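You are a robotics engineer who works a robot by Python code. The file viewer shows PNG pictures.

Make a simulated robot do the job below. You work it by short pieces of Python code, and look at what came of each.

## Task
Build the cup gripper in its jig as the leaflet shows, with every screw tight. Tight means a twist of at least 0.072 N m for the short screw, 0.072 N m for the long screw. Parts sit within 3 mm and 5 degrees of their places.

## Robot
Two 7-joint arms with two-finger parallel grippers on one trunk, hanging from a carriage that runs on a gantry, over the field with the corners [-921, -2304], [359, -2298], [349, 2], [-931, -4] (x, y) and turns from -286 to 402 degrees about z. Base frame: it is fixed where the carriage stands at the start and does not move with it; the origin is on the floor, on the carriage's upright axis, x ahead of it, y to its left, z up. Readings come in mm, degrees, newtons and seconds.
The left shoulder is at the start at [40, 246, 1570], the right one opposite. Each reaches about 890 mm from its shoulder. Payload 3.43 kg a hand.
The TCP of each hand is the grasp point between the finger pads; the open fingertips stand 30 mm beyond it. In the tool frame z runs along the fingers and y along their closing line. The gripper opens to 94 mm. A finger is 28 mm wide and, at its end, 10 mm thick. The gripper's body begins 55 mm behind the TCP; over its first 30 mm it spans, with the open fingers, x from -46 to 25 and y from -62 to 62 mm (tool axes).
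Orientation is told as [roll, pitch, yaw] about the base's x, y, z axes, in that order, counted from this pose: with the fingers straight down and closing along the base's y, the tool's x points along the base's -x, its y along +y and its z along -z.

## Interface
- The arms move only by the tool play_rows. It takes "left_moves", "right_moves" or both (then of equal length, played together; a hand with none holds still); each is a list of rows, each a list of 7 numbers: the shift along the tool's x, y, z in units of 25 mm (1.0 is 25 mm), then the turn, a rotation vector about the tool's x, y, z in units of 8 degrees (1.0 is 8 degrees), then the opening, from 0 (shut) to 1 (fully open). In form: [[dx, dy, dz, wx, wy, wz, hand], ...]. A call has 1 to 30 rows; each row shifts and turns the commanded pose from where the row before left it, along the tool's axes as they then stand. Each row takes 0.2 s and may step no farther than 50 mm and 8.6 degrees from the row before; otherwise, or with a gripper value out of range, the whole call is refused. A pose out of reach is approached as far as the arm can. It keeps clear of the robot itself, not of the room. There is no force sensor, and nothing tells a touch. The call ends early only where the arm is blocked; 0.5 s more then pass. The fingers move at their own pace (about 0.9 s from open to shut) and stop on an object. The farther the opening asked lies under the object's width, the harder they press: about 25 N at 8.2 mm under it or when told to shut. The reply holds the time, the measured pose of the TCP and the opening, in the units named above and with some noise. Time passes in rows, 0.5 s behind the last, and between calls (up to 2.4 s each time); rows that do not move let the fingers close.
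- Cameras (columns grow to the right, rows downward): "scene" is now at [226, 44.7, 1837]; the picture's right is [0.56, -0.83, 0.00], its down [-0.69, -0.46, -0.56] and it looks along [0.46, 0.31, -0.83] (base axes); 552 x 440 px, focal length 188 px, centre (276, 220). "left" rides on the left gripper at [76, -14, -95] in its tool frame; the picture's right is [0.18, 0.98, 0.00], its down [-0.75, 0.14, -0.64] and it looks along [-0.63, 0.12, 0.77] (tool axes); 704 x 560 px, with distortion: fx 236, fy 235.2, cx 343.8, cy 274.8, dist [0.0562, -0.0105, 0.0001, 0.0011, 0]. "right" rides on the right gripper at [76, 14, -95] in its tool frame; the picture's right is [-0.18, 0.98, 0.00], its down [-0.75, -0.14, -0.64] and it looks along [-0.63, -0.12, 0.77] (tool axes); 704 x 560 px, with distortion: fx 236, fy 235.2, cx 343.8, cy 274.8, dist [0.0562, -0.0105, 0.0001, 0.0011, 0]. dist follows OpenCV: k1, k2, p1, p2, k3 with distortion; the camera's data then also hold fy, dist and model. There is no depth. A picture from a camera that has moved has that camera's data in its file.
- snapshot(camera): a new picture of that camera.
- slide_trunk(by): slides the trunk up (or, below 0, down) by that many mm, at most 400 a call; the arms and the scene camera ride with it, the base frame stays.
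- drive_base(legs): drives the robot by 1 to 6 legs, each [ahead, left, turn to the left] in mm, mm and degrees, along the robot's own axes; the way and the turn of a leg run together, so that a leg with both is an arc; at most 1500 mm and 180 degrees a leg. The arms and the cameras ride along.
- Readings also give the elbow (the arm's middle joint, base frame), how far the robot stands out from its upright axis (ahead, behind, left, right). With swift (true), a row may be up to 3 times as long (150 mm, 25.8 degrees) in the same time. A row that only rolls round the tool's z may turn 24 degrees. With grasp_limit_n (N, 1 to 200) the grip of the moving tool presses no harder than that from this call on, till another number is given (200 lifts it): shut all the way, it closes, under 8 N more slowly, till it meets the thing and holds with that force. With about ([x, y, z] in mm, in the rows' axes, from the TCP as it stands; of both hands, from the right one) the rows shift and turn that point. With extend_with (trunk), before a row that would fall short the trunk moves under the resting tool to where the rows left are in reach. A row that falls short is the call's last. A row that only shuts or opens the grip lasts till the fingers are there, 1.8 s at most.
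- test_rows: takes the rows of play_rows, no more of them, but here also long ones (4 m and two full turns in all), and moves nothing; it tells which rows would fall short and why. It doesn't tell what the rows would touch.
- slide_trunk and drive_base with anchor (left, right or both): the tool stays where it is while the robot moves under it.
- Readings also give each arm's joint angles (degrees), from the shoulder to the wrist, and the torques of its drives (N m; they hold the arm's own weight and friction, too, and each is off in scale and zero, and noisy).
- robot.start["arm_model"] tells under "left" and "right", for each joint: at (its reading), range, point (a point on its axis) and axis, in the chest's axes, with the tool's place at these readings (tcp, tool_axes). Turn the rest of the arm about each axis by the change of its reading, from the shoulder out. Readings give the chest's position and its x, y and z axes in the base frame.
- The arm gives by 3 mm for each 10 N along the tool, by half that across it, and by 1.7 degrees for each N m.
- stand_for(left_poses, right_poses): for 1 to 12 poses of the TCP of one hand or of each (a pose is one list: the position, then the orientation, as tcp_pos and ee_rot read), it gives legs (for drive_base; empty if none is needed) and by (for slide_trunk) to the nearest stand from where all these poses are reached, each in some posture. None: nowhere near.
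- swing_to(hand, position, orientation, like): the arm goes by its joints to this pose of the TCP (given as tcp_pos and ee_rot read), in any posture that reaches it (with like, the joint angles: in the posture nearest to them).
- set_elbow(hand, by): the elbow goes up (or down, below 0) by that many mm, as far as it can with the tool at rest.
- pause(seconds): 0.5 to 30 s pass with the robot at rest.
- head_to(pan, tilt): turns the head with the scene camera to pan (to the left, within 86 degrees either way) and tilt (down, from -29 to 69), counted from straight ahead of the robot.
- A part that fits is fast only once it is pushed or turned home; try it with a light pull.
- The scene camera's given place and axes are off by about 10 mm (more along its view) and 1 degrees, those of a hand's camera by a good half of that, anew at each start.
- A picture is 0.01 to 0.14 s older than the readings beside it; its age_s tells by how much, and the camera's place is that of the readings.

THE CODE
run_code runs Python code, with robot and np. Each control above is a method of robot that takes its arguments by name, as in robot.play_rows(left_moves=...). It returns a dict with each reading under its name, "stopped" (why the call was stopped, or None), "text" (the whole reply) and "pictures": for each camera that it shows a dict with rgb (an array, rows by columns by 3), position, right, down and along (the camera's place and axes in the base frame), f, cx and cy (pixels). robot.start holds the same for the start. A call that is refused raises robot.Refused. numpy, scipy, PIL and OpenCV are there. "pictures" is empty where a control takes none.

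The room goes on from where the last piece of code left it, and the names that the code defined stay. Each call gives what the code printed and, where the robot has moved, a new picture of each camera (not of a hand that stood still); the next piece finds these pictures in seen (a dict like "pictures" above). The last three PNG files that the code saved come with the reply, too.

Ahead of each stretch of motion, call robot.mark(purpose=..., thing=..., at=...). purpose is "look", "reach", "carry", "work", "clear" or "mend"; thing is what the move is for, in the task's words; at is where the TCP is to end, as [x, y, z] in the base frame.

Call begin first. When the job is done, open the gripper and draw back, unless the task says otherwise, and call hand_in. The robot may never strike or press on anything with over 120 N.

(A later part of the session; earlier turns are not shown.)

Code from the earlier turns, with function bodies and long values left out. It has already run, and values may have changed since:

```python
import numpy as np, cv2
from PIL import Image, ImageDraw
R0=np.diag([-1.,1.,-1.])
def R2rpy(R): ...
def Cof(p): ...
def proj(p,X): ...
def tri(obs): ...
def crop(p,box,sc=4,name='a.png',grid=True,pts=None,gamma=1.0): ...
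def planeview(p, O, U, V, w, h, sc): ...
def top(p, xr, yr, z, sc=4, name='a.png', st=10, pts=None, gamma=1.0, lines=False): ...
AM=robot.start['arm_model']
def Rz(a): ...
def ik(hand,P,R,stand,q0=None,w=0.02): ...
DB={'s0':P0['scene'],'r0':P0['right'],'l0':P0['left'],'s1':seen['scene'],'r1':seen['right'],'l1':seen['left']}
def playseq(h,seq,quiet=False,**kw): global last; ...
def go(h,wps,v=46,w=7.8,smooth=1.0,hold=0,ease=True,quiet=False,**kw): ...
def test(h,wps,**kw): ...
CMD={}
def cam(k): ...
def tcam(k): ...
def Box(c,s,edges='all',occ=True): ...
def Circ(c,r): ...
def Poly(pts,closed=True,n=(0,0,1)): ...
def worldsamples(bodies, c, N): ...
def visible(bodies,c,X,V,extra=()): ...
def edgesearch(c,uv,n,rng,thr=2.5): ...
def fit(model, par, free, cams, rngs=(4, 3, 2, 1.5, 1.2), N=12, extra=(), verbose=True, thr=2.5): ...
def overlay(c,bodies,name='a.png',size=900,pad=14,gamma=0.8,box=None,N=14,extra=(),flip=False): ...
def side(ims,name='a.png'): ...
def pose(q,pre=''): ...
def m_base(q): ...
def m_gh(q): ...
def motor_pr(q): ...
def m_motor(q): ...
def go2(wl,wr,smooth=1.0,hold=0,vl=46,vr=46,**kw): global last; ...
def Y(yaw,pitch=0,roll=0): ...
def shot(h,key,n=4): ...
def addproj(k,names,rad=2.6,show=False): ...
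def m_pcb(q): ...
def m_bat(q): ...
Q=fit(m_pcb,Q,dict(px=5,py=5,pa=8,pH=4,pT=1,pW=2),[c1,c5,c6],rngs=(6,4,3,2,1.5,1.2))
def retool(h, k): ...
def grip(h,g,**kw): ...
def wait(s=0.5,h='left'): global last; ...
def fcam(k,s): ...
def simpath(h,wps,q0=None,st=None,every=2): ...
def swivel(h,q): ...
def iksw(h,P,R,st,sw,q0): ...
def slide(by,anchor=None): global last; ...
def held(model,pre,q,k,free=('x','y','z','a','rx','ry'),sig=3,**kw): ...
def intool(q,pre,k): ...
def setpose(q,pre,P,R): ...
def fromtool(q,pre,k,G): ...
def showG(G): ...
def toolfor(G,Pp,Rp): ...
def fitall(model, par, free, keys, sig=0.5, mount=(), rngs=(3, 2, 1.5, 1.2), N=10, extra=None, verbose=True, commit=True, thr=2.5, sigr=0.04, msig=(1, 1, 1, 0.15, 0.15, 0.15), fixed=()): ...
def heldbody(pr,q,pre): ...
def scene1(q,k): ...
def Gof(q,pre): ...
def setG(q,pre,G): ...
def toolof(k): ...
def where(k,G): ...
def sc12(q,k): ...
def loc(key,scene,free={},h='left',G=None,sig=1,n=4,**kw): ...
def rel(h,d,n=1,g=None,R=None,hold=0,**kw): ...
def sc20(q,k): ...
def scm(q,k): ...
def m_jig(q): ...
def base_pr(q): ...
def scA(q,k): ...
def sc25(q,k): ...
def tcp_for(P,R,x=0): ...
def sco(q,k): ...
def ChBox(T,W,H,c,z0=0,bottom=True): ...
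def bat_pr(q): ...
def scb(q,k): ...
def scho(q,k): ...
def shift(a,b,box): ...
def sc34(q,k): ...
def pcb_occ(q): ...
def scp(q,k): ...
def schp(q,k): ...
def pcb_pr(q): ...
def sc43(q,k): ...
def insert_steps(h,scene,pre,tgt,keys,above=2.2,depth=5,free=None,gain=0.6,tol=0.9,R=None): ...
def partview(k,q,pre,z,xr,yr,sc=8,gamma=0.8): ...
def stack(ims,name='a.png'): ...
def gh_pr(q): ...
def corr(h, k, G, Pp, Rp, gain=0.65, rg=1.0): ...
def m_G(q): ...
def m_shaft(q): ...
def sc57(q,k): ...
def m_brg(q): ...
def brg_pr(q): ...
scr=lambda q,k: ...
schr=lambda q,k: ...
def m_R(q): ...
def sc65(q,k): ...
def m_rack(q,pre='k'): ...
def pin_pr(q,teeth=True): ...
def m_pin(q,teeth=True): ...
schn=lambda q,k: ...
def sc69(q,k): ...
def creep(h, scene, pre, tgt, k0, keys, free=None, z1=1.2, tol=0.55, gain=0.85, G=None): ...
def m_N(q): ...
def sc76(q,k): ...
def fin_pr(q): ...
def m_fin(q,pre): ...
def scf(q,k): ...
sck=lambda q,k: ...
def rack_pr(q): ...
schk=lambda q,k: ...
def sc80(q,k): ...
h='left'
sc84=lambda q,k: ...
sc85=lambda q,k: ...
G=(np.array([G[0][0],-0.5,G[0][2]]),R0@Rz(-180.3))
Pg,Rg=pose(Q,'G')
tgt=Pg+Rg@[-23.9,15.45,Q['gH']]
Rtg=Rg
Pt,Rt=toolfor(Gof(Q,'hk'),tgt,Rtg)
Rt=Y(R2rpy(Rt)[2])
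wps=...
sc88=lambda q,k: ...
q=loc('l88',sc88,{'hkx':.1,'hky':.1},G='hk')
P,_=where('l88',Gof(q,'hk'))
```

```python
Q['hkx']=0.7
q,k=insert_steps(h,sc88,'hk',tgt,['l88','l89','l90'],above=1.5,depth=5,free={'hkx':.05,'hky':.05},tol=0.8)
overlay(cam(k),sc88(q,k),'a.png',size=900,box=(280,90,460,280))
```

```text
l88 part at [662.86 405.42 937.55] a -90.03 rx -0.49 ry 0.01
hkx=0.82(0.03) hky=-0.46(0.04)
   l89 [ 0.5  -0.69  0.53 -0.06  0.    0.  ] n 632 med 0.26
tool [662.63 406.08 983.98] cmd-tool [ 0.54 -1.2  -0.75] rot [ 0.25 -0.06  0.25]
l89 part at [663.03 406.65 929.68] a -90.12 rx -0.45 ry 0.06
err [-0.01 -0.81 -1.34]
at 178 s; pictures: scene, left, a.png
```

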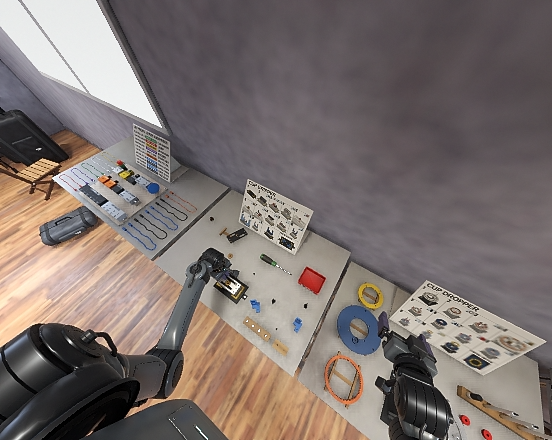

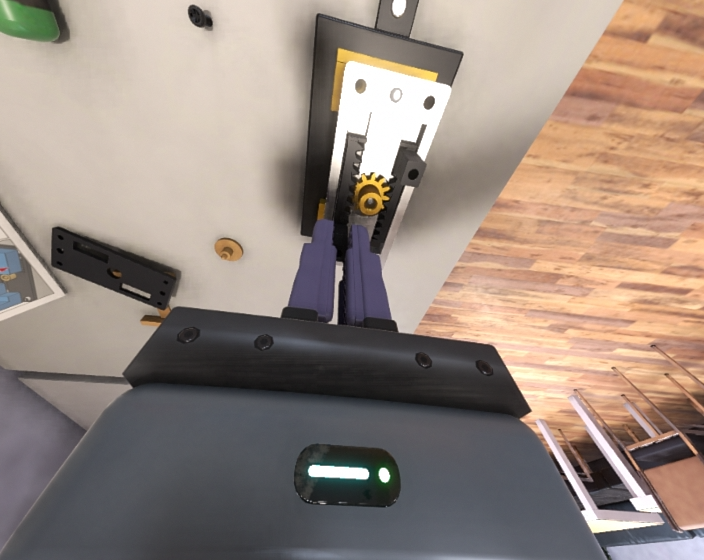

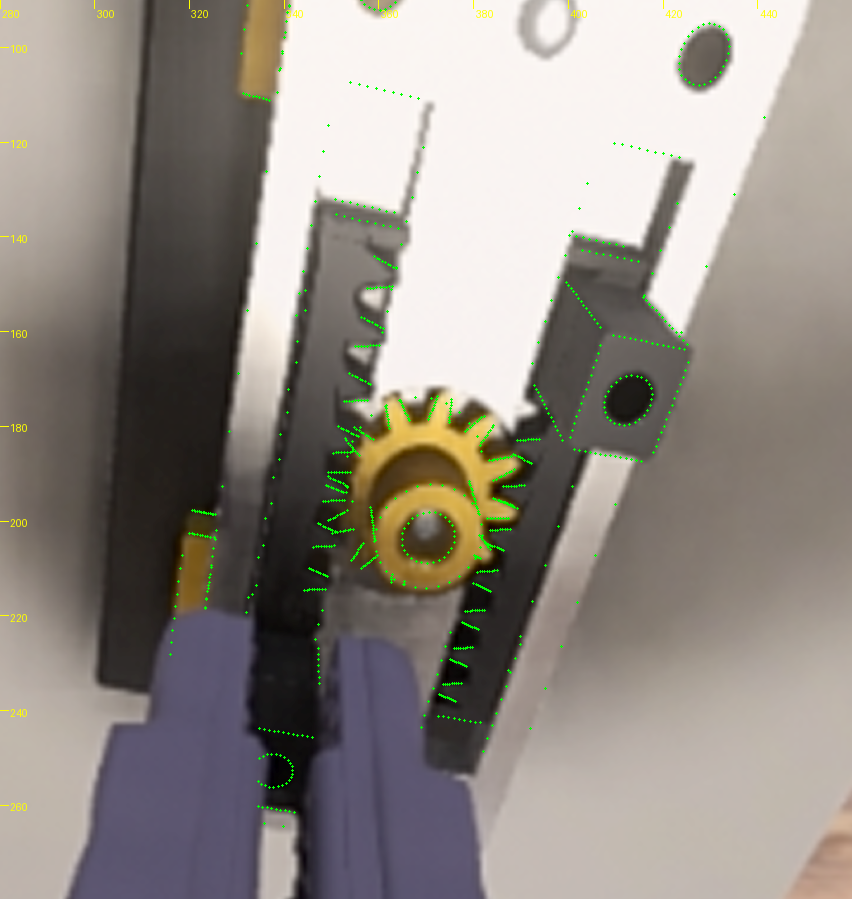

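```python
P0,Rc,g=CMD[h]
seq=[(P0+[0,-0.6,dz],Rc,g) for dz in (-0.3,-1.8,-4,-6.3)]
playseq(h,seq+[seq[-1]]*2)
q=loc('l90',sc88,{'hkx':.3,'hky':.2,'hkz':.2,'hkry':.5},G='hk')
overlay(cam('l90'),sc88(q,'l90'),'a.png',size=900,box=(280,90,460,280))
```

```text
left t=178.8 stop=None P=[663.4 405.2 977.1] rpy=[0.0, 0.2, 90.1] gap=9.2 dP=[0.23 0.93 0.17] dR=[-0.2  -0.   -0.34]
   q=[-9.1, -0.2, 29.6, 88.3, -24.8, -79.4, 85.2] tq=[5.25, 5.29, 1.05, 10.47, -0.06, -0.06, 0.03] chestz=1598.4
hkx=0.94(0.10) hky=-0.49(0.08) hkz=-54.26(0.16) hkry=0.21(0.31)
   l90 [ 0.47 -0.5   0.79 -0.06  0.01 -0.01] n 638 med 0.25
tool [662.4  404.47 977.76] cmd-tool [ 0.77 -0.19 -0.83] rot [ 0.23 -0.05  0.23]
l90 part at [662.84 405.18 923.49] a -90.11 rx -0.45 ry 0.05
at 179 s; pictures: scene, left, a.png
```

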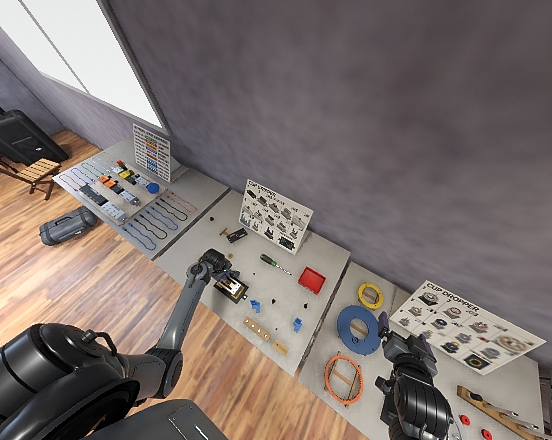

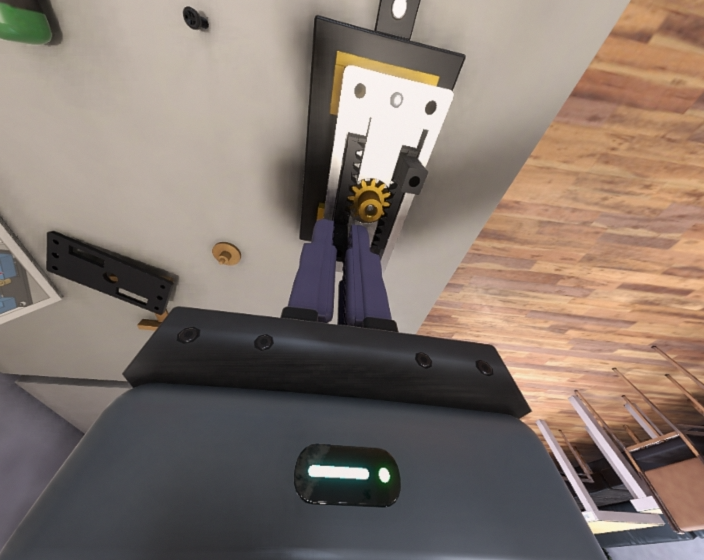

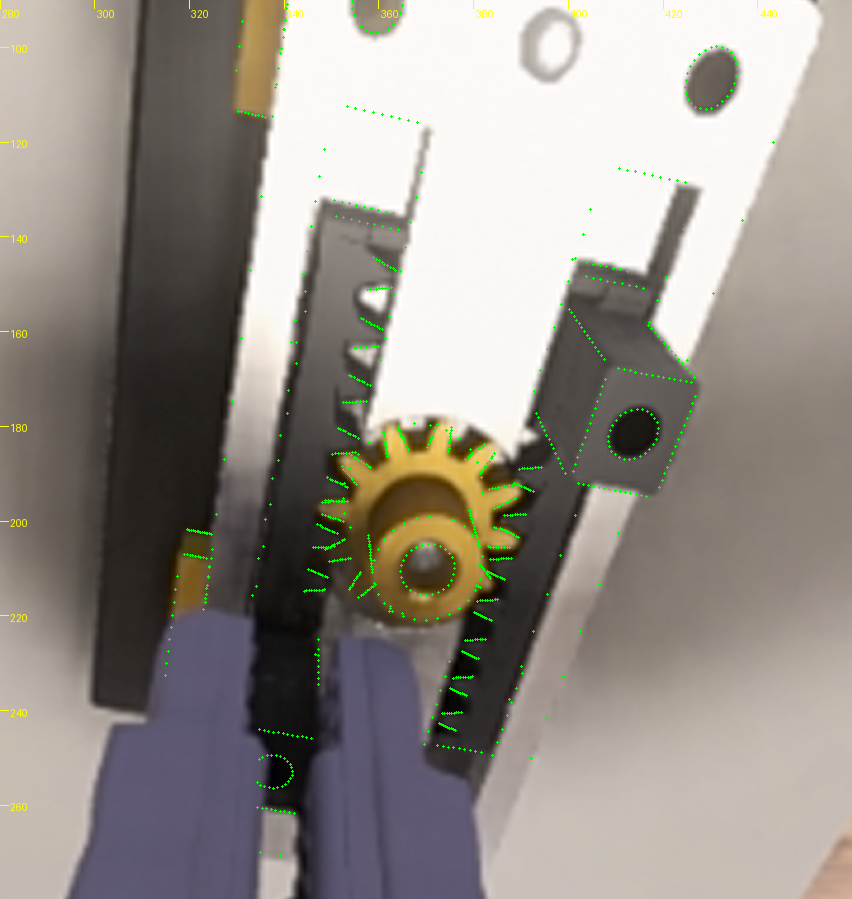

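```python
rel(h,(0.0,0.3,-5.6),2,hold=2)
q=loc('l91',sc88,{'hkx':.3,'hky':.2,'hkz':.3,'hkry':.5},G='hk')
ims=[crop(DB['l91'],(30,215,200,345),5,None,gamma=0.5)]
side(ims,'a.png')
for k in ['l2','l4b','l5','l9','l20','l21','l22','l30','l31','l32','l39','l40','l41','l42','l88','l91']:
    c=cam(k);print(k,c['position'].round(),proj(c,[900,560,865]).round(),np.linalg.norm(c['position']-[900,560,865]).round())
```

```text
left t=179.7 stop=None P=[662.7 405.9 973.7] rpy=[0.1, 0.2, 90.2] gap=9.2 dP=[-0.47  1.33  2.37] dR=[-0.2   0.1  -0.24]
   q=[-9.0, 0.1, 29.2, 87.5, -24.4, -78.9, 85.3] tq=[4.72, 5.54, 1.2, 9.07, 0.02, 0.33, 0.02] chestz=1598.4
hkx=0.91(0.10) hky=-0.65(0.07) hkz=-54.29(0.21) hkry=0.11(0.33)
   l91 [ 1.04 -0.49  0.88 -0.08  0.02 -0.02] n 653 med 0.27
tool [662.51 404.66 974.34] cmd-tool [ 0.66 -0.08 -3.01] rot [ 0.18 -0.04  0.14]
l91 part at [663.12 405.4  920.04] a -90.02 rx -0.30 ry 0.04
l2 [ 654.  488. 1200.] [[374. 188.]] 422.0
l4b [ 877.  428. 1063.] [[ 694. -106.]] 239.0
l5 [ 743.  524. 1095.] [[243. 183.]] 281.0
l9 [ 595.  578. 1127.] [[-57.  32.]] 402.0
l20 [ 787.  564. 1050.] [[305.  67.]] 217.0
l21 [850. 607. 980.] [[165. -94.]] 134.0
l22 [867. 611. 955.] [[  79. -178.]] 109.0
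l30 [ 761.  405. 1035.] [[506. 278.]] 269.0
l31 [ 758.  404. 1012.] [[517. 299.]] 257.0
l32 [ 757.  403. 1011.] [[518. 300.]] 257.0
l39 [ 665.  703. 1039.] [[542. 305.]] 326.0
l40 [ 666.  701. 1016.] [[563. 322.]] 312.0
l41 [ 666.  702. 1016.] [[562. 322.]] 313.0
l42 [ 667.  701. 1046.] [[541. 299.]] 327.0
l88 [ 674.  326. 1090.] [[122. 275.]] 396.0
l91 [ 674.  326. 1073.] [[111. 285.]] 386.0
at 180 s; pictures: scene, left, a.png
```

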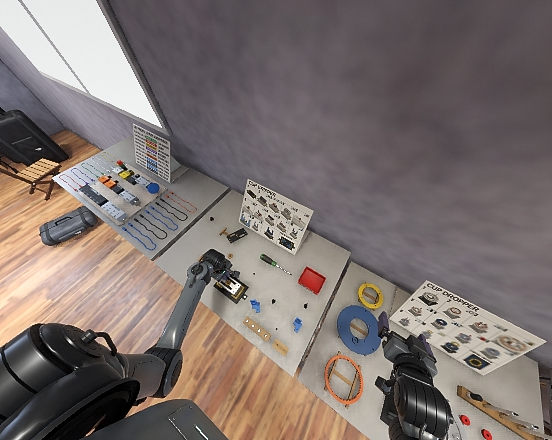

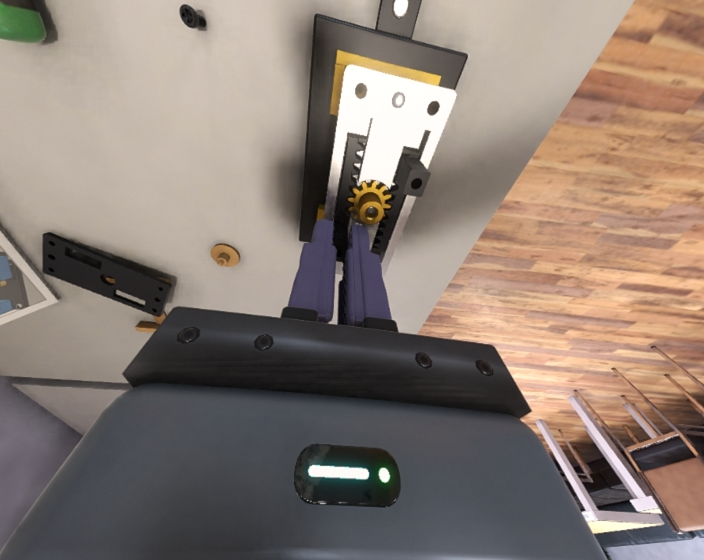

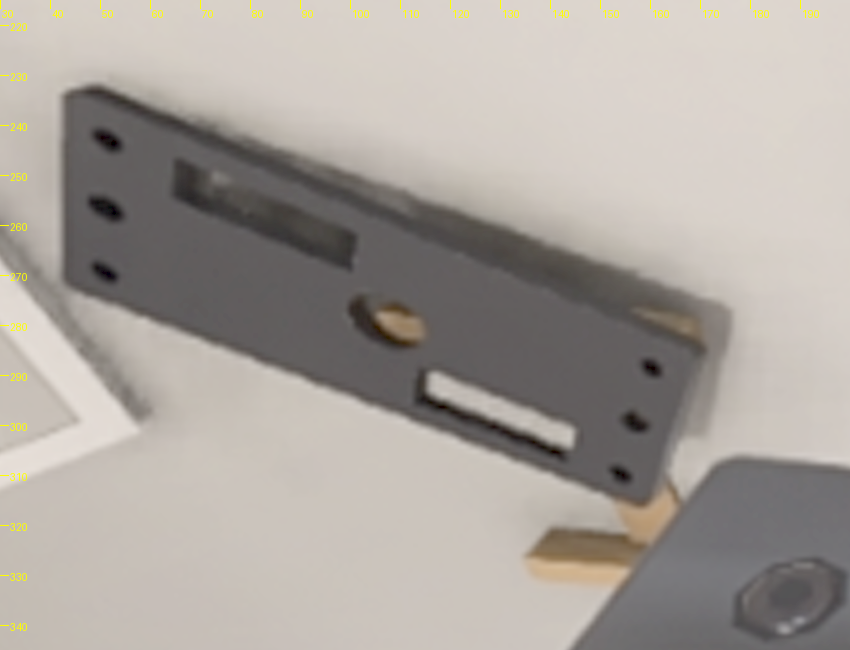

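```python
robot.mark(purpose='clear',thing='second rack',at=[663,405,1005])
P0,Rc,_=CMD[h]
playseq(h,[(P0+[0,0,1.5],Rc,18)]*3,quiet=True)
rel(h,(0,0,30),2,hold=1)
shot(h,'l92')
q=dict(Q);q.update(K2x=663.0,K2y=405.5,K2z=919.5,K2a=-89.9)
sc92=lambda q,k:m_jig(q)+m_G(q)+m_N(q)+m_rack(q,'K')+m_rack(q,'K2')
q=fitall(sc92,q,{'K2x':.5,'K2y':1,'K2z':1,'K2a':.5,'Kx':.5,'Ky':1,'Kz':1,'Ka':.5,'Na':5},['l92'],sig=1)
overlay(cam('l92'),sc92(q,'l92'),'a.png',size=900,box=(280,70,460,270))
side([crop(DB['l5'],(160,110,330,260),3.5,None,gamma=0.5),crop(DB['l20'],(170,0,420,150),3.5,None,gamma=0.5)],'b.png')
side([crop(DB['l2'],(320,140,430,230),5,None,gamma=0.5),crop(DB['l39'],(470,220,620,370),3.5,None,gamma=0.5),crop(DB['l30'],(430,190,590,340),3.5,None,gamma=0.5)],'c.png')
```

```text
left t=181.4 stop=None P=[ 662.2  404.  1003.4] rpy=[0.1, 0.2, 90.2] gap=18.3 dP=[-0.97 -0.57  0.57] dR=[-0.2   0.1  -0.24]
   q=[-9.0, -2.7, 32.0, 93.6, -26.0, -84.1, 84.1] tq=[5.36, 5.91, 0.8, 9.98, -0.04, 0.03, 0.01] chestz=1598.4
K2x=662.90(0.07) K2y=405.53(0.08) K2z=919.74(0.27) K2a=-89.19(0.17) Kx=632.45(0.11) Ky=358.22(0.10) Kz=919.67(0.33) Ka=90.86(0.23) Na=0.34(0.20)
   l92 [ 0.72 -0.62  0.53 -0.04  0.03  0.01] n 750 med 0.25
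at 181 s; pictures: scene, left, a.png, b.png, c.png
```

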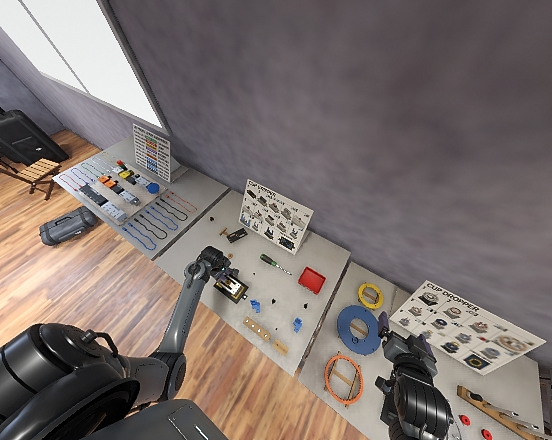

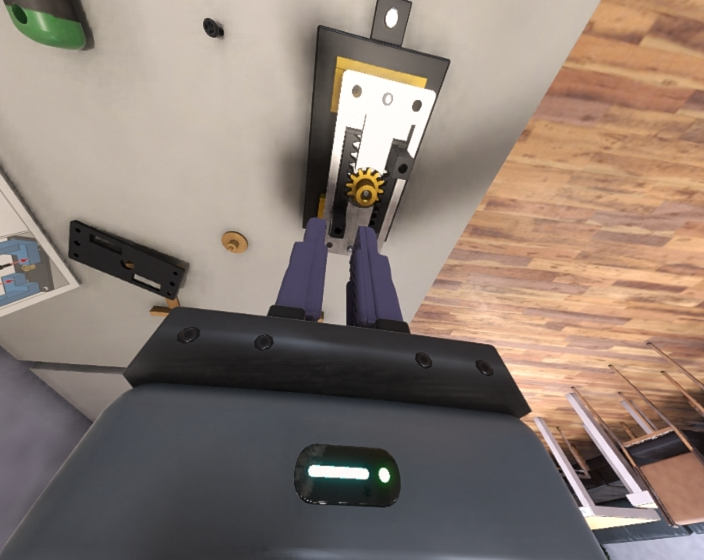

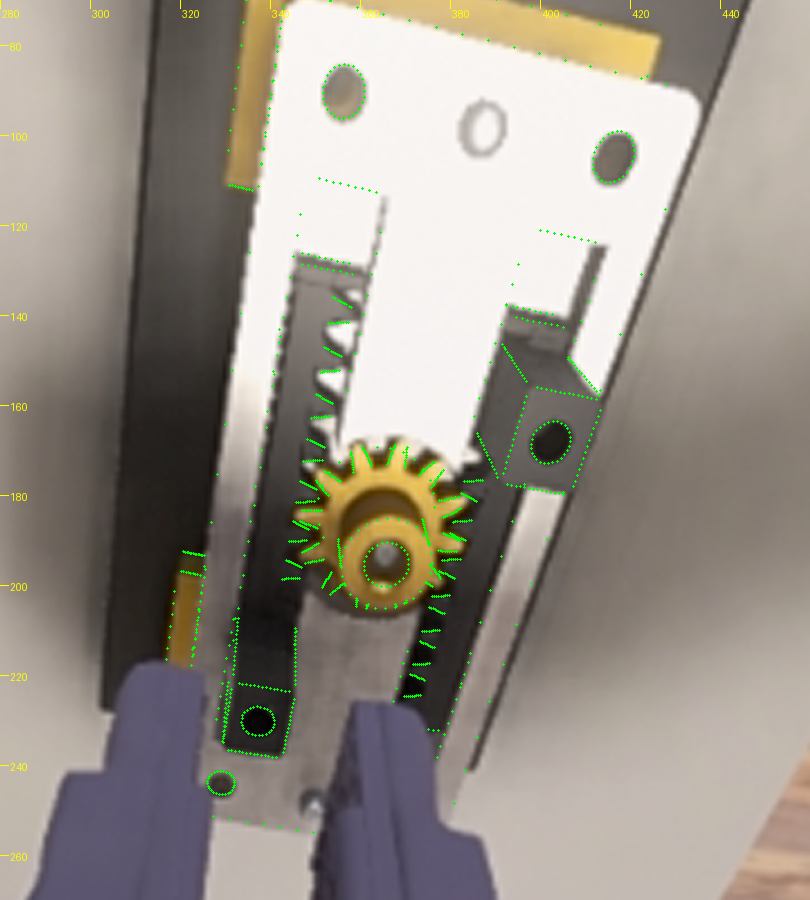

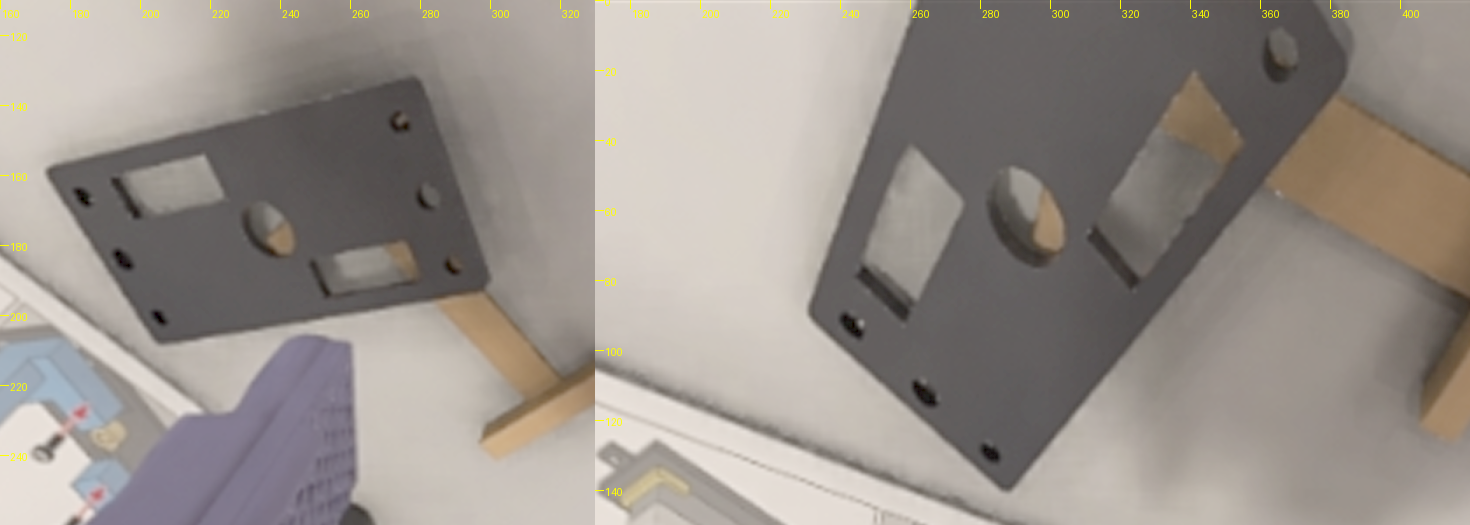

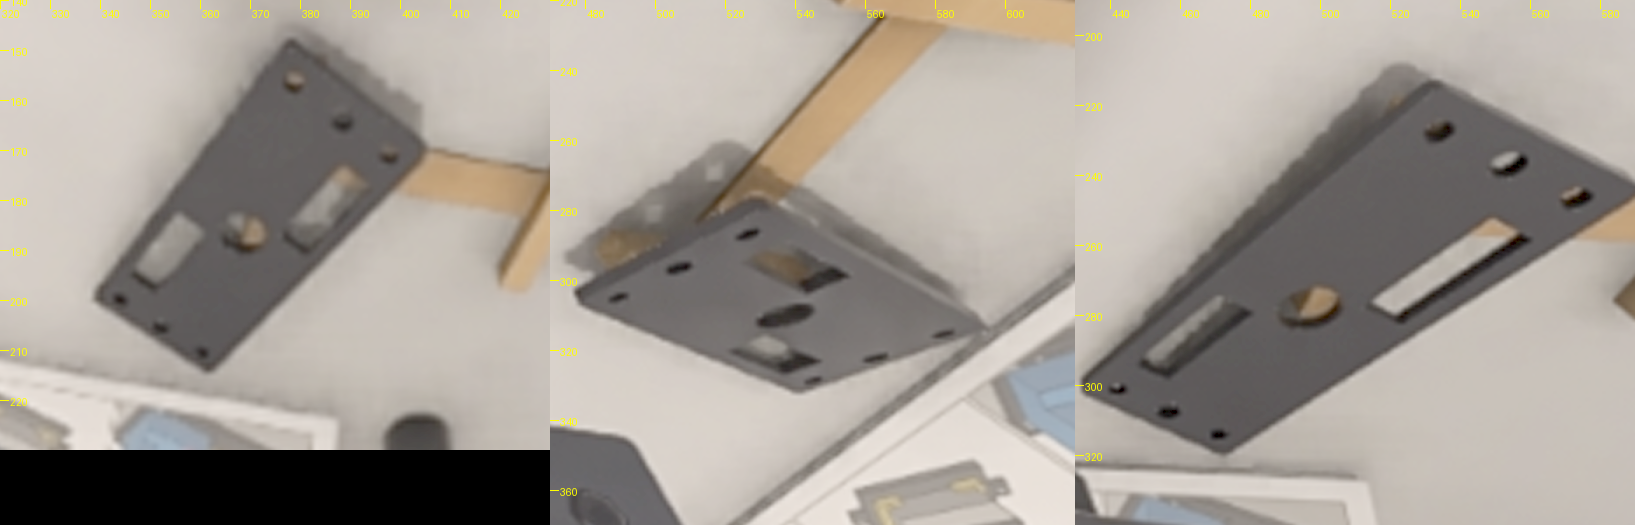

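```python
for k_ in 'K2x K2y Kx Ky Na'.split(): Q[k_]=q[k_]
Q.update(K2z=919.5,K2a=-89.7)
obs={'l5':[(183.7,166),(195.1,184),(205.4,200.6),(274.3,144.6),(282.3,165.7),(289.4,185.7)],
'l30':[(442.3,300.9),(456.9,307.7),(471.1,314.3),(534,227.1),(554,236.6),(573.1,246)],
'l91':[(51.4,243),(51,256.4),(51,269.2),(160.2,288.4),(157,299),(154,309.4)]}
X=[]
for i in range(6):
    x,e=tri([(cam(k),np.array(obs[k][i])) for k in obs]);print(x,e);X.append(x)
X=np.array(X);c0=X.mean(0);ex=(X[:3].mean(0)-X[3:].mean(0));print(np.linalg.norm(ex));ex/=np.linalg.norm(ex)
ey=X[[2,5]].mean(0)-X[[0,3]].mean(0);print(np.linalg.norm(ey));ey-=ex*(ey@ex);ey/=np.linalg.norm(ey);ez=np.cross(ex,ey);print(c0,ex,ey,ez)
Q.update(setpose(Q,'c',c0,np.array([ex,ey,ez]).T));print({k:Q[k] for k in 'cx cy cz ca crx cry'.split()})
stack([partview(k,Q,'c',0,(-70,70),(-35,35),7,0.5) for k in('l5','l30')],'a.png')
```

```text
[941.85 517.56 856.21] [array([-0.7,  0.3]), array([-0.1, -0.1]), array([1.1, 0.1])]
[948.07 534.02 859.08] [array([-0.7,  0.4]), array([-0.3, -0.3]), array([0.9, 0.3])]
[954.51 550.66 861.69] [array([-0.5,  0.3]), array([-0.2, -0.4]), array([0.4, 0.2])]
[844.75 551.35 869.35] [array([-0.7,  0.3]), array([ 0. , -0.2]), array([0.6, 0.1])]
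[850.79 567.58 872.06] [array([-0.7,  0.3]), array([-0.5, -0.2]), array([0.7, 0.3])]
[857.58 584.71 874.1 ] [array([-0.3,  0.1]), array([-0.3,  0.2]), array([0.5, 0.1])]
103.61614553736923
35.95538435406888
[899.59 550.98 865.41] [ 0.94 -0.33 -0.12] [0.34 0.93 0.14] [ 0.07 -0.18  0.98]
{'cx': np.float64(899.5910790952638), 'cy': np.float64(550.9805197445388), 'cz': np.float64(865.4134961928435), 'ca': np.float64(-19.357433772927184), 'crx': np.float64(10.206409283713757), 'cry': np.float64(3.9734562698394766)}
at 181 s; pictures: a.png
```

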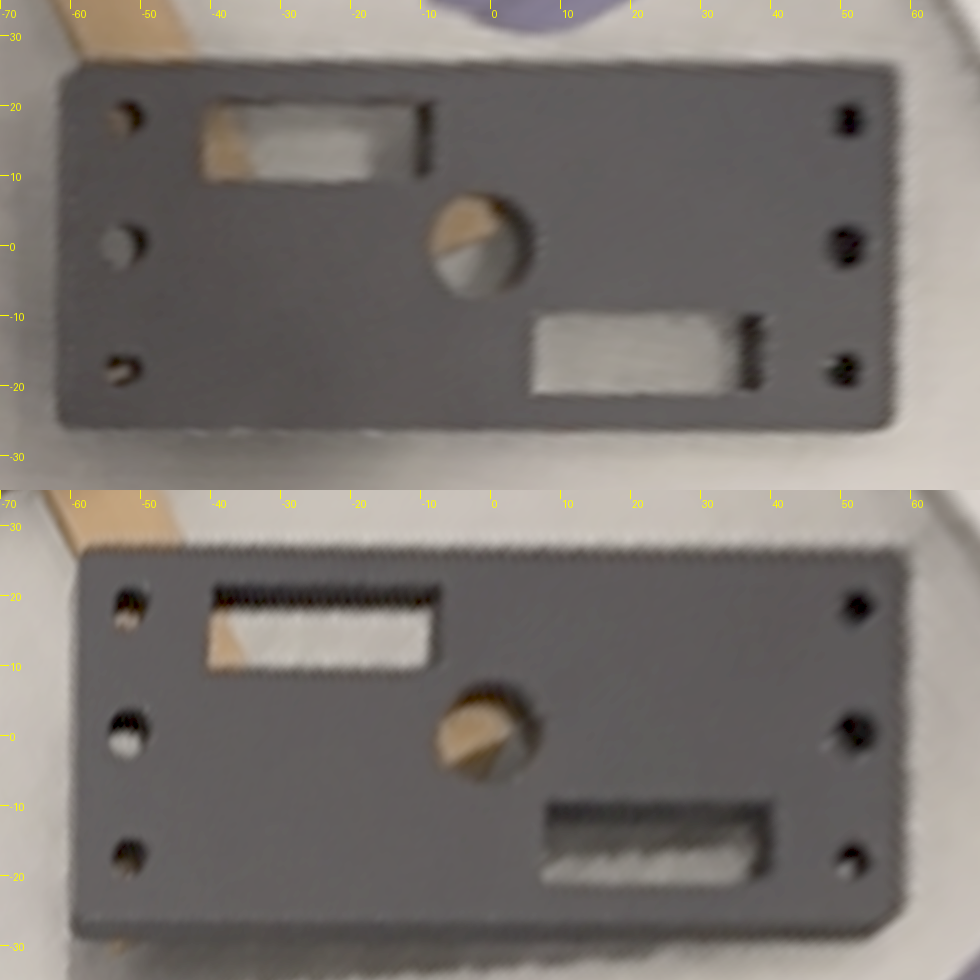

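```python
Q.update(cT=5.0,cL=120.3,cW=54.1,cs0=8.0,cs1=40.0,cy0=10.0,cy1=21.0,cR=7.5,cr=2.6,cd=3.2,chx=52.1,chy=18.05)
def cov_pr(q):
    # origin: centre of the top face
    T=q['cT'];pr=[Box((0,0,-T/2),(q['cL'],q['cW'],T),'tb'),Circ((0,0,0),q['cR'])]
    for s in(-1,1):
        pr.append(Poly([(s*q['cs0'],-s*q['cy0'],0),(s*q['cs1'],-s*q['cy0'],0),(s*q['cs1'],-s*q['cy1'],0),(s*q['cs0'],-s*q['cy1'],0)]))
        pr.append(Circ((s*q['chx'],0,0),q['cd']))
        pr+=[Circ((s*q['chx'],u*q['chy'],0),q['cr']) for u in(-1,1)]
    return pr
m_cov=lambda q,pre='c':[(cov_pr(q),*pose(q,pre))]
scc=lambda q,k:m_cov(q)
ks=['l2','l5','l20','l30','l39','l88','l91','l92']
q=fitall(scc,Q,dict(cx=3,cy=3,cz=3,ca=2,crx=2,cry=2,cT=2,cL=.5,cW=.5,cs0=1,cs1=1,cy0=1,cy1=1,cR=.5,cr=.3,cd=.3,chx=.1,chy=.1),ks,sig=0.5,commit=False,sigr=0.1)
Q.update({k_:q[k_] for k_ in q if k_[0]=='c'})
side([overlay(cam(k),m_cov(q),None,size=520,gamma=0.5) for k in('l5','l30','l92')],'a.png')
side([top(cam(k),(810,990),(490,720),858,3,None,gamma=0.6,st=20) for k in('l2','l5')],'b.png')
side([top(cam(k),(810,990),(490,720),858,3,None,gamma=0.6,st=20) for k in('l20','l39')],'c.png')
P,R=pose(Q,'c')
for s in(-1,1):
    for u in(-1,1): print(s,u,P+R@[60*s,27*u,-Q['cT']])
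```

```text
cx=900.37(0.30) cy=552.13(0.25) cz=863.54(0.33) ca=-19.67(0.06) crx=10.56(0.10) cry=3.68(0.07) cT=4.59(0.12) cL=119.74(0.18) cW=53.78(0.11) cs0=7.43(0.06) cs1=40.58(0.08) cy0=9.53(0.06) cy1=21.14(0.07) cR=7.38(0.05) cr=2.45(0.03) cd=3.01(0.04) chx=52.10(0.07) chy=18.04(0.04)
   l2 [-0.28  0.32 -0.07  0.04  0.02  0.09] n 233 med 0.15
   l5 [-0.31 -0.    0.54 -0.06 -0.04 -0.03] n 228 med 0.13
   l20 [-0.43 -0.35 -0.2  -0.04  0.1   0.  ] n 171 med 0.16
   l30 [ 0.49  0.66  0.19  0.03 -0.06  0.03] n 238 med 0.13
   l39 [ 0.29  0.13 -0.39  0.09  0.17 -0.02] n 228 med 0.10
   l88 [ 0.26  0.    0.24  0.04 -0.04 -0.06] n 235 med 0.12
   l91 [ 0.05 -0.37 -0.24 -0.04  0.01 -0.07] n 210 med 0.10
   l92 [-0.09 -0.43 -0.02 -0.04 -0.06 -0.08] n 232 med 0.12
-1 -1 [834.57 547.83 862.3 ]
-1 1 [853.31 597.82 870.44]
1 -1 [946.85 508.12 847.65]
1 1 [965.59 558.1  855.78]
at 181 s; pictures: a.png, b.png, c.png
```

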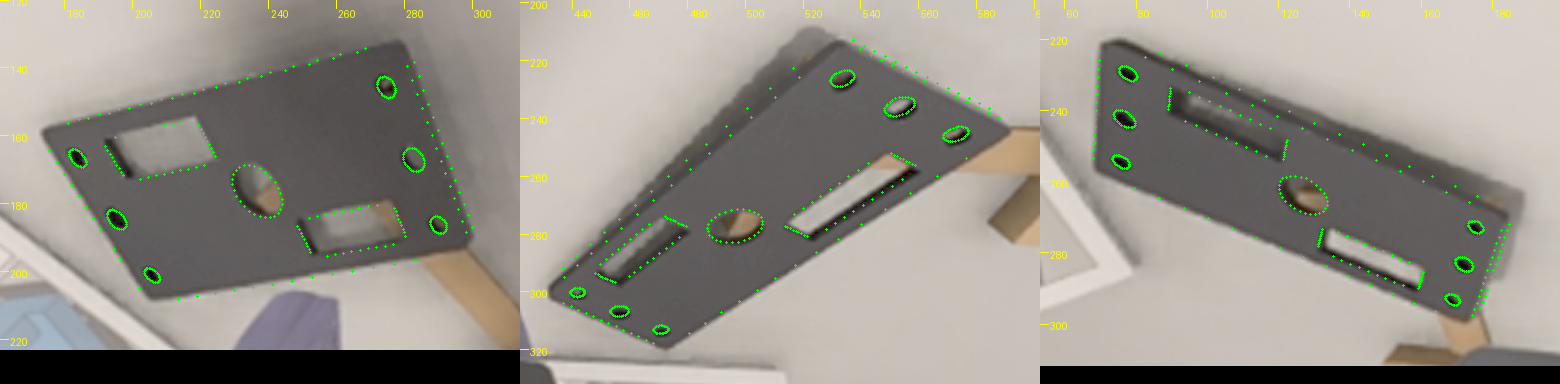

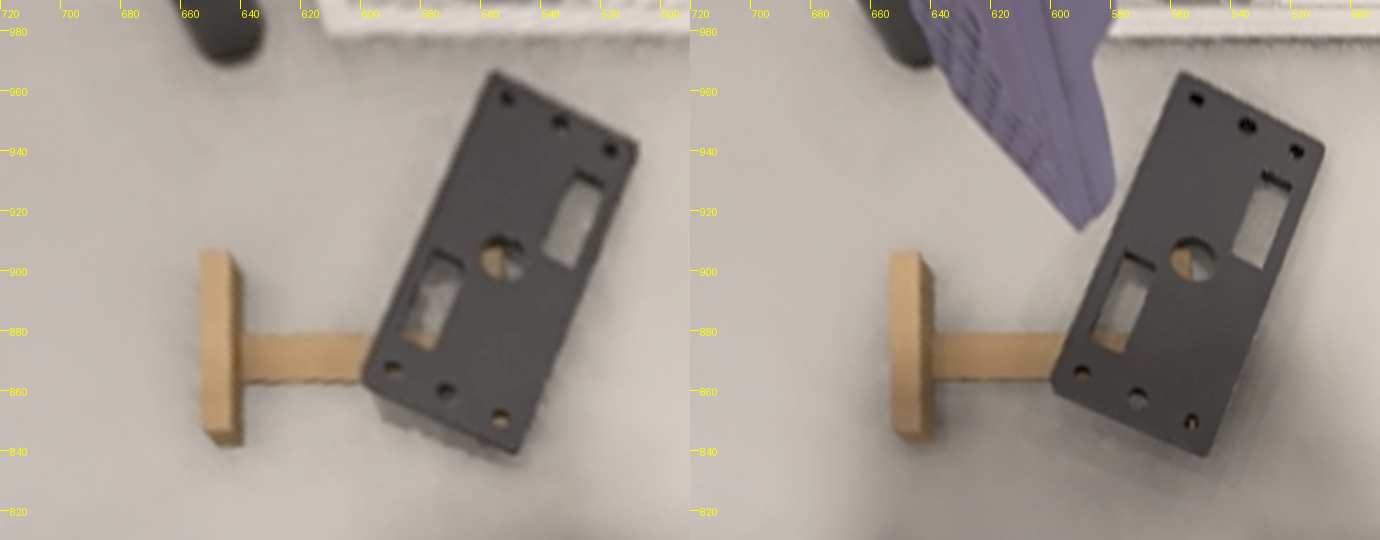

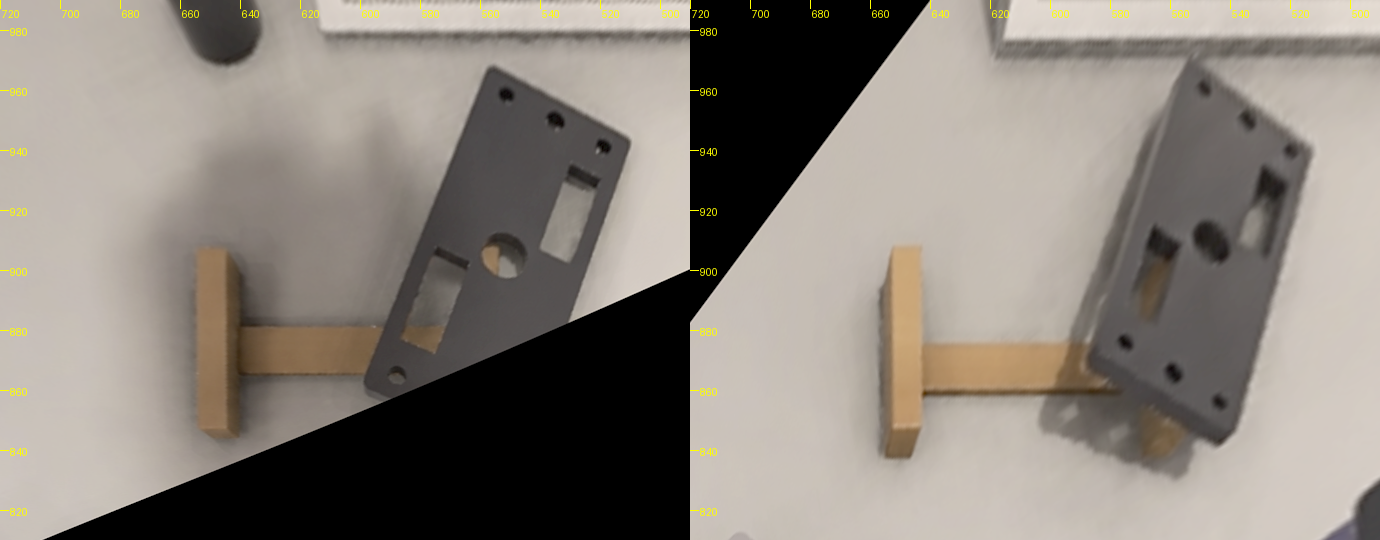

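```python
best=[]
for k,p in DB.items():
    if 'cam' not in p: continue
    c=cam(k);X=np.array([[1060,410,975.],[1000,230,880],[1000,590,880],[1130,230,1085],[1130,590,1085]]);uv=proj(c,X)
    cz=(X-c['position'])@Cof(c)
    ok=((uv[:,0]>0)&(uv[:,0]<704)&(uv[:,1]>0)&(uv[:,1]<310)&(cz[:,2]>0)&((cz[:,0]**2+cz[:,1]**2)<4*cz[:,2]**2))
    if ok.sum()>=2: best.append((k,ok.astype(int),np.linalg.norm(c['position']-X[0]).round()))
print(best)
print([k for k in DB if not k.startswith('l')])
```

```text
[('r1', array([0, 1, 1, 0, 0]), np.float64(586.0)), ('l2', array([1, 1, 1, 0, 0]), np.float64(470.0)), ('l3', array([1, 0, 0, 1, 1]), np.float64(265.0)), ('l4', array([1, 1, 1, 0, 0]), np.float64(204.0)), ('l4b', array([1, 1, 1, 0, 0]), np.float64(204.0)), ('l20', array([1, 0, 1, 0, 0]), np.float64(323.0)), ('l24', array([1, 0, 0, 0, 1]), np.float64(358.0)), ('l25', array([0, 1, 1, 0, 0]), np.float64(543.0)), ('l26', array([0, 1, 1, 0, 0]), np.float64(543.0)), ('l29', array([0, 1, 1, 0, 0]), np.float64(560.0))]
['s0', 'r0', 's1', 'r1', 'r2']
at 181 s; pictures: none, as the robot has not moved
```

```python
def leaf(k,y0=620,y1=200,v0=0,v1=300,sc=3.4):
    top_=np.array([1141,0,1104.]);bot=np.array([985,0,853.]);V=(bot-top_);V/=np.linalg.norm(V)
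    return Image.fromarray(planeview(cam(k),top_+[0,y0,0]+V*v0,[0,-1,0],V,y0-y1,v1-v0,sc))
leaf('l3').save('a.png');leaf('l4b').save('b.png')
```

```text
at 181 s; pictures: a.png, b.png
```

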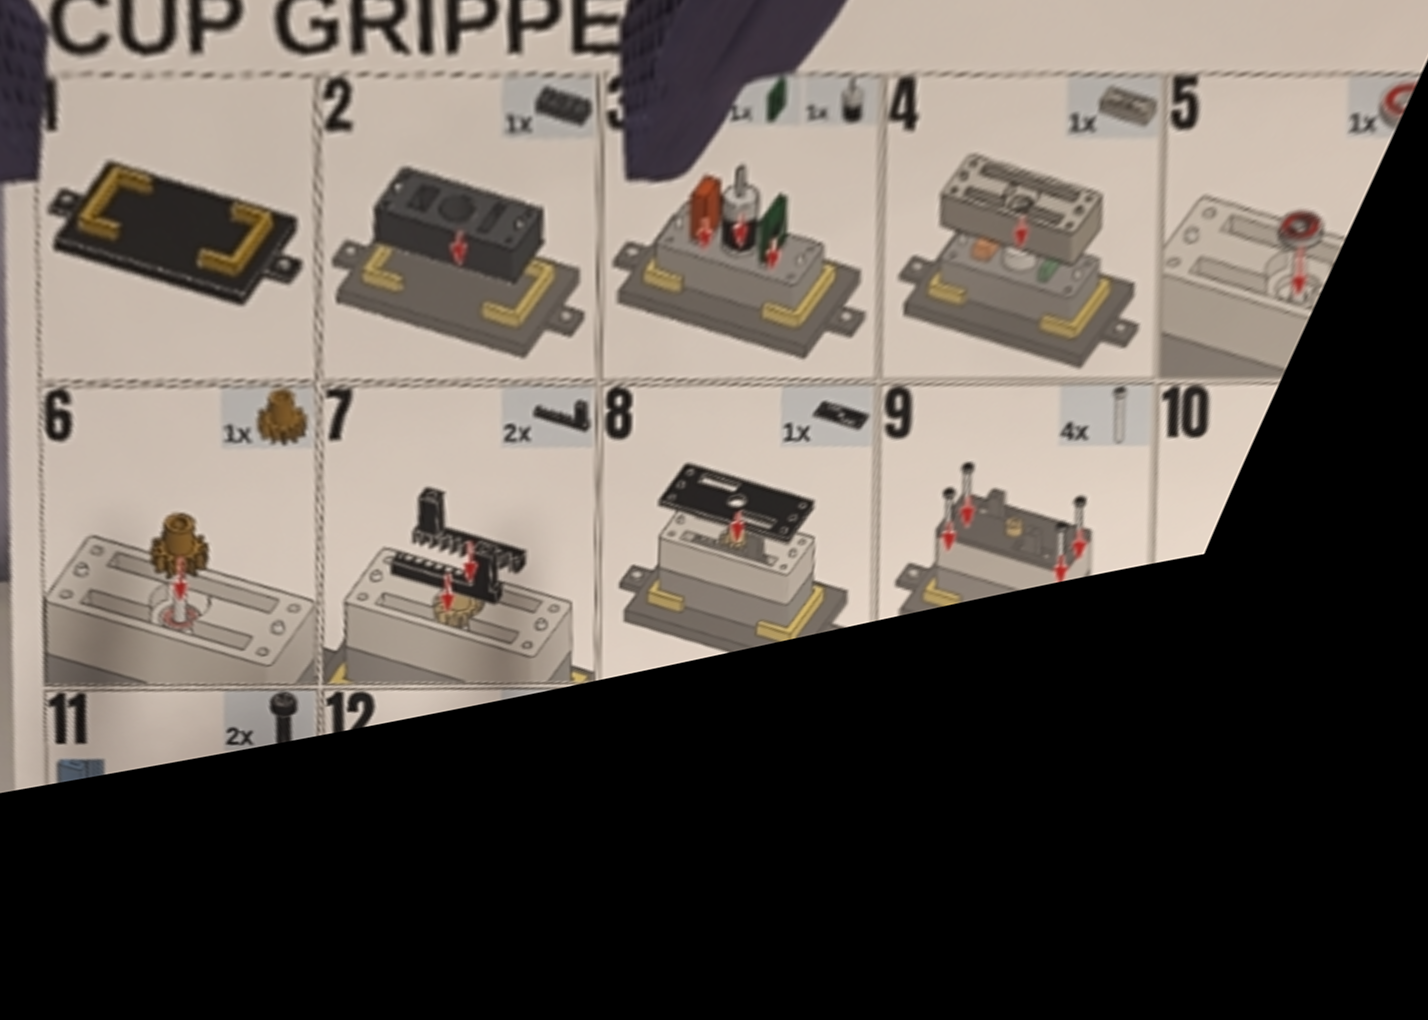

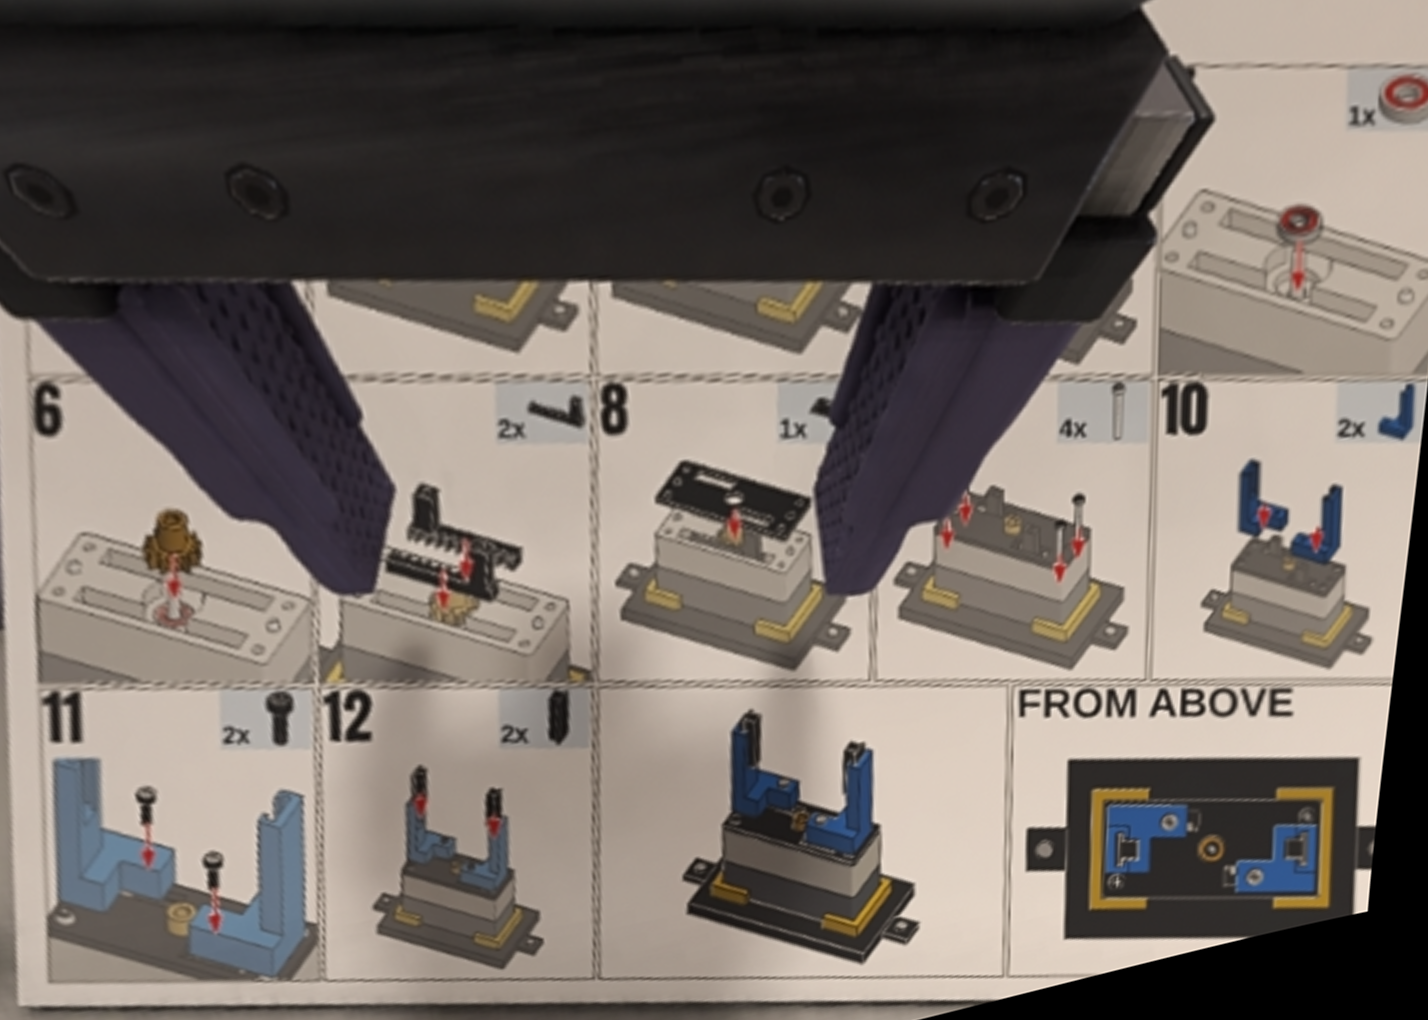

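```python
print(np.array(AM['left']['range']));print(np.array(AM['left']['point']));print(np.array(AM['left']['axis']),AM['left']['tcp'],AM['left']['at'])
print(np.array(AM['right']['range']))
Pc,Rc_=pose(Q,'c')
Rgr=Rc_@R0
Pgr=tcp_for(Pc+Rc_@[0,0,-5.0],Rgr)
print(Pgr,R2rpy(Rgr))
for z in (1500,1450,1400,1380,1350,1320):
    qq,e=ik('left',Pgr,Rgr,(336.4,-0.4,z,0),[-20,0,0,40,0,-50,20]);print(z,qq.round(),round(e,1))
print(robot.stand_for(left_poses=[list(map(float,np.r_[Pgr,R2rpy(Rgr)]))])['text'])
```

```text
[[ -66.  170.]
 [ -23.  147.]
 [-147.  147.]
 [   2.  144.]
 [ -84.   84.]
 [-115.  115.]
 [-172.  172.]]
[[  40.   173.2    0. ]
 [  40.   246.2    0. ]
 [ -13.4  238.5  -86.1]
 [-112.1  226.4 -303.7]
 [ 167.   281.4 -289.5]
 [ 237.9  311.6 -276.7]
 [ 237.9  311.6 -331.7]]
[[ 0.   -1.    0.  ]
 [ 0.85  0.   -0.53]
 [ 0.53  0.08  0.85]
 [ 0.19 -0.98 -0.03]
 [-0.15 -0.06  0.99]
 [ 0.39 -0.92  0.  ]
 [ 0.    0.    1.  ]] [237.9, 311.6, -466.7] [-31.79, -4.31, 10.56, 131.17, 11.97, -99.37, -23.04]
[[ -66.  170.]
 [ -23.  147.]
 [-147.  147.]
 [   2.  144.]
 [ -84.   84.]
 [-115.  115.]
 [-172.  172.]]
[902.21 547.53 890.09] [  8.73   7.01 -19.48]
1500 [ 45.  21.   4.  10.  -0. -54. -38.] 25.6
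1450 [ 49.  22.   3.  10.  -0. -62. -39.] 3.4
1400 [ 40.  26.   4.  34. -24. -76. -17.] 0.0
1380 [ 38.  26.   7.  40. -27. -81. -15.] 0.0
1350 [ 37.  25.  11.  47. -29. -87. -15.] 0.0
1320 [ 36.  24.  15.  52. -29. -93. -17.] 0.0
legs: [[0.0, 0.0, -15.0]]
by: -400.0
at 181 s; pictures: scene
```

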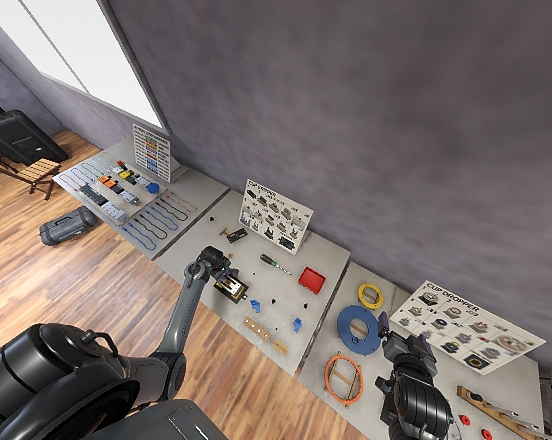

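```python
nrm=Rc_[:,2]
Ph=Pgr+nrm*50
up=np.array([0,0,190.])
wps=[(CMD[h][0]+[15,10,45],Y(65),40),(Ph+up,Rgr,68)]
test(h,wps+[(Pgr+up,Rgr,68)]);simpath(h,wps,every=3)
```

```text
17 rows: every row is in reach
1 [ 665.  406. 1009.] [ 0.  0. 87.] [ -9.  -3.  32.  94. -28. -85.  82.] 0.0 [ 353.  247. 1259.]
4 [ 683.  417. 1047.] [ 0. -0. 65.] [ -3.  -4.  38.  96. -40. -92.  66.] 0.0 [ 383.  242. 1258.]
7 [ 738.  447. 1069.] [ 3.  0. 43.] [  7.   3.  37.  86. -47. -97.  53.] 0.0 [ 442.  283. 1266.]
10 [ 797.  479. 1090.] [ 6.  2. 21.] [ 17.  12.  31.  72. -53. -96.  40.] 0.0 [ 499.  333. 1293.]
13 [ 856.  512. 1112.] [ 8.  5. -1.] [ 29.  22.  19.  55. -54. -90.  25.] 0.0 [ 553.  385. 1342.]
16 [ 905.  538. 1129.] [  9.   7. -19.] [ 42.  28.   3.  37. -48. -80.   5.] 0.0 [ 599.  409. 1398.]
at 181 s; pictures: scene
```

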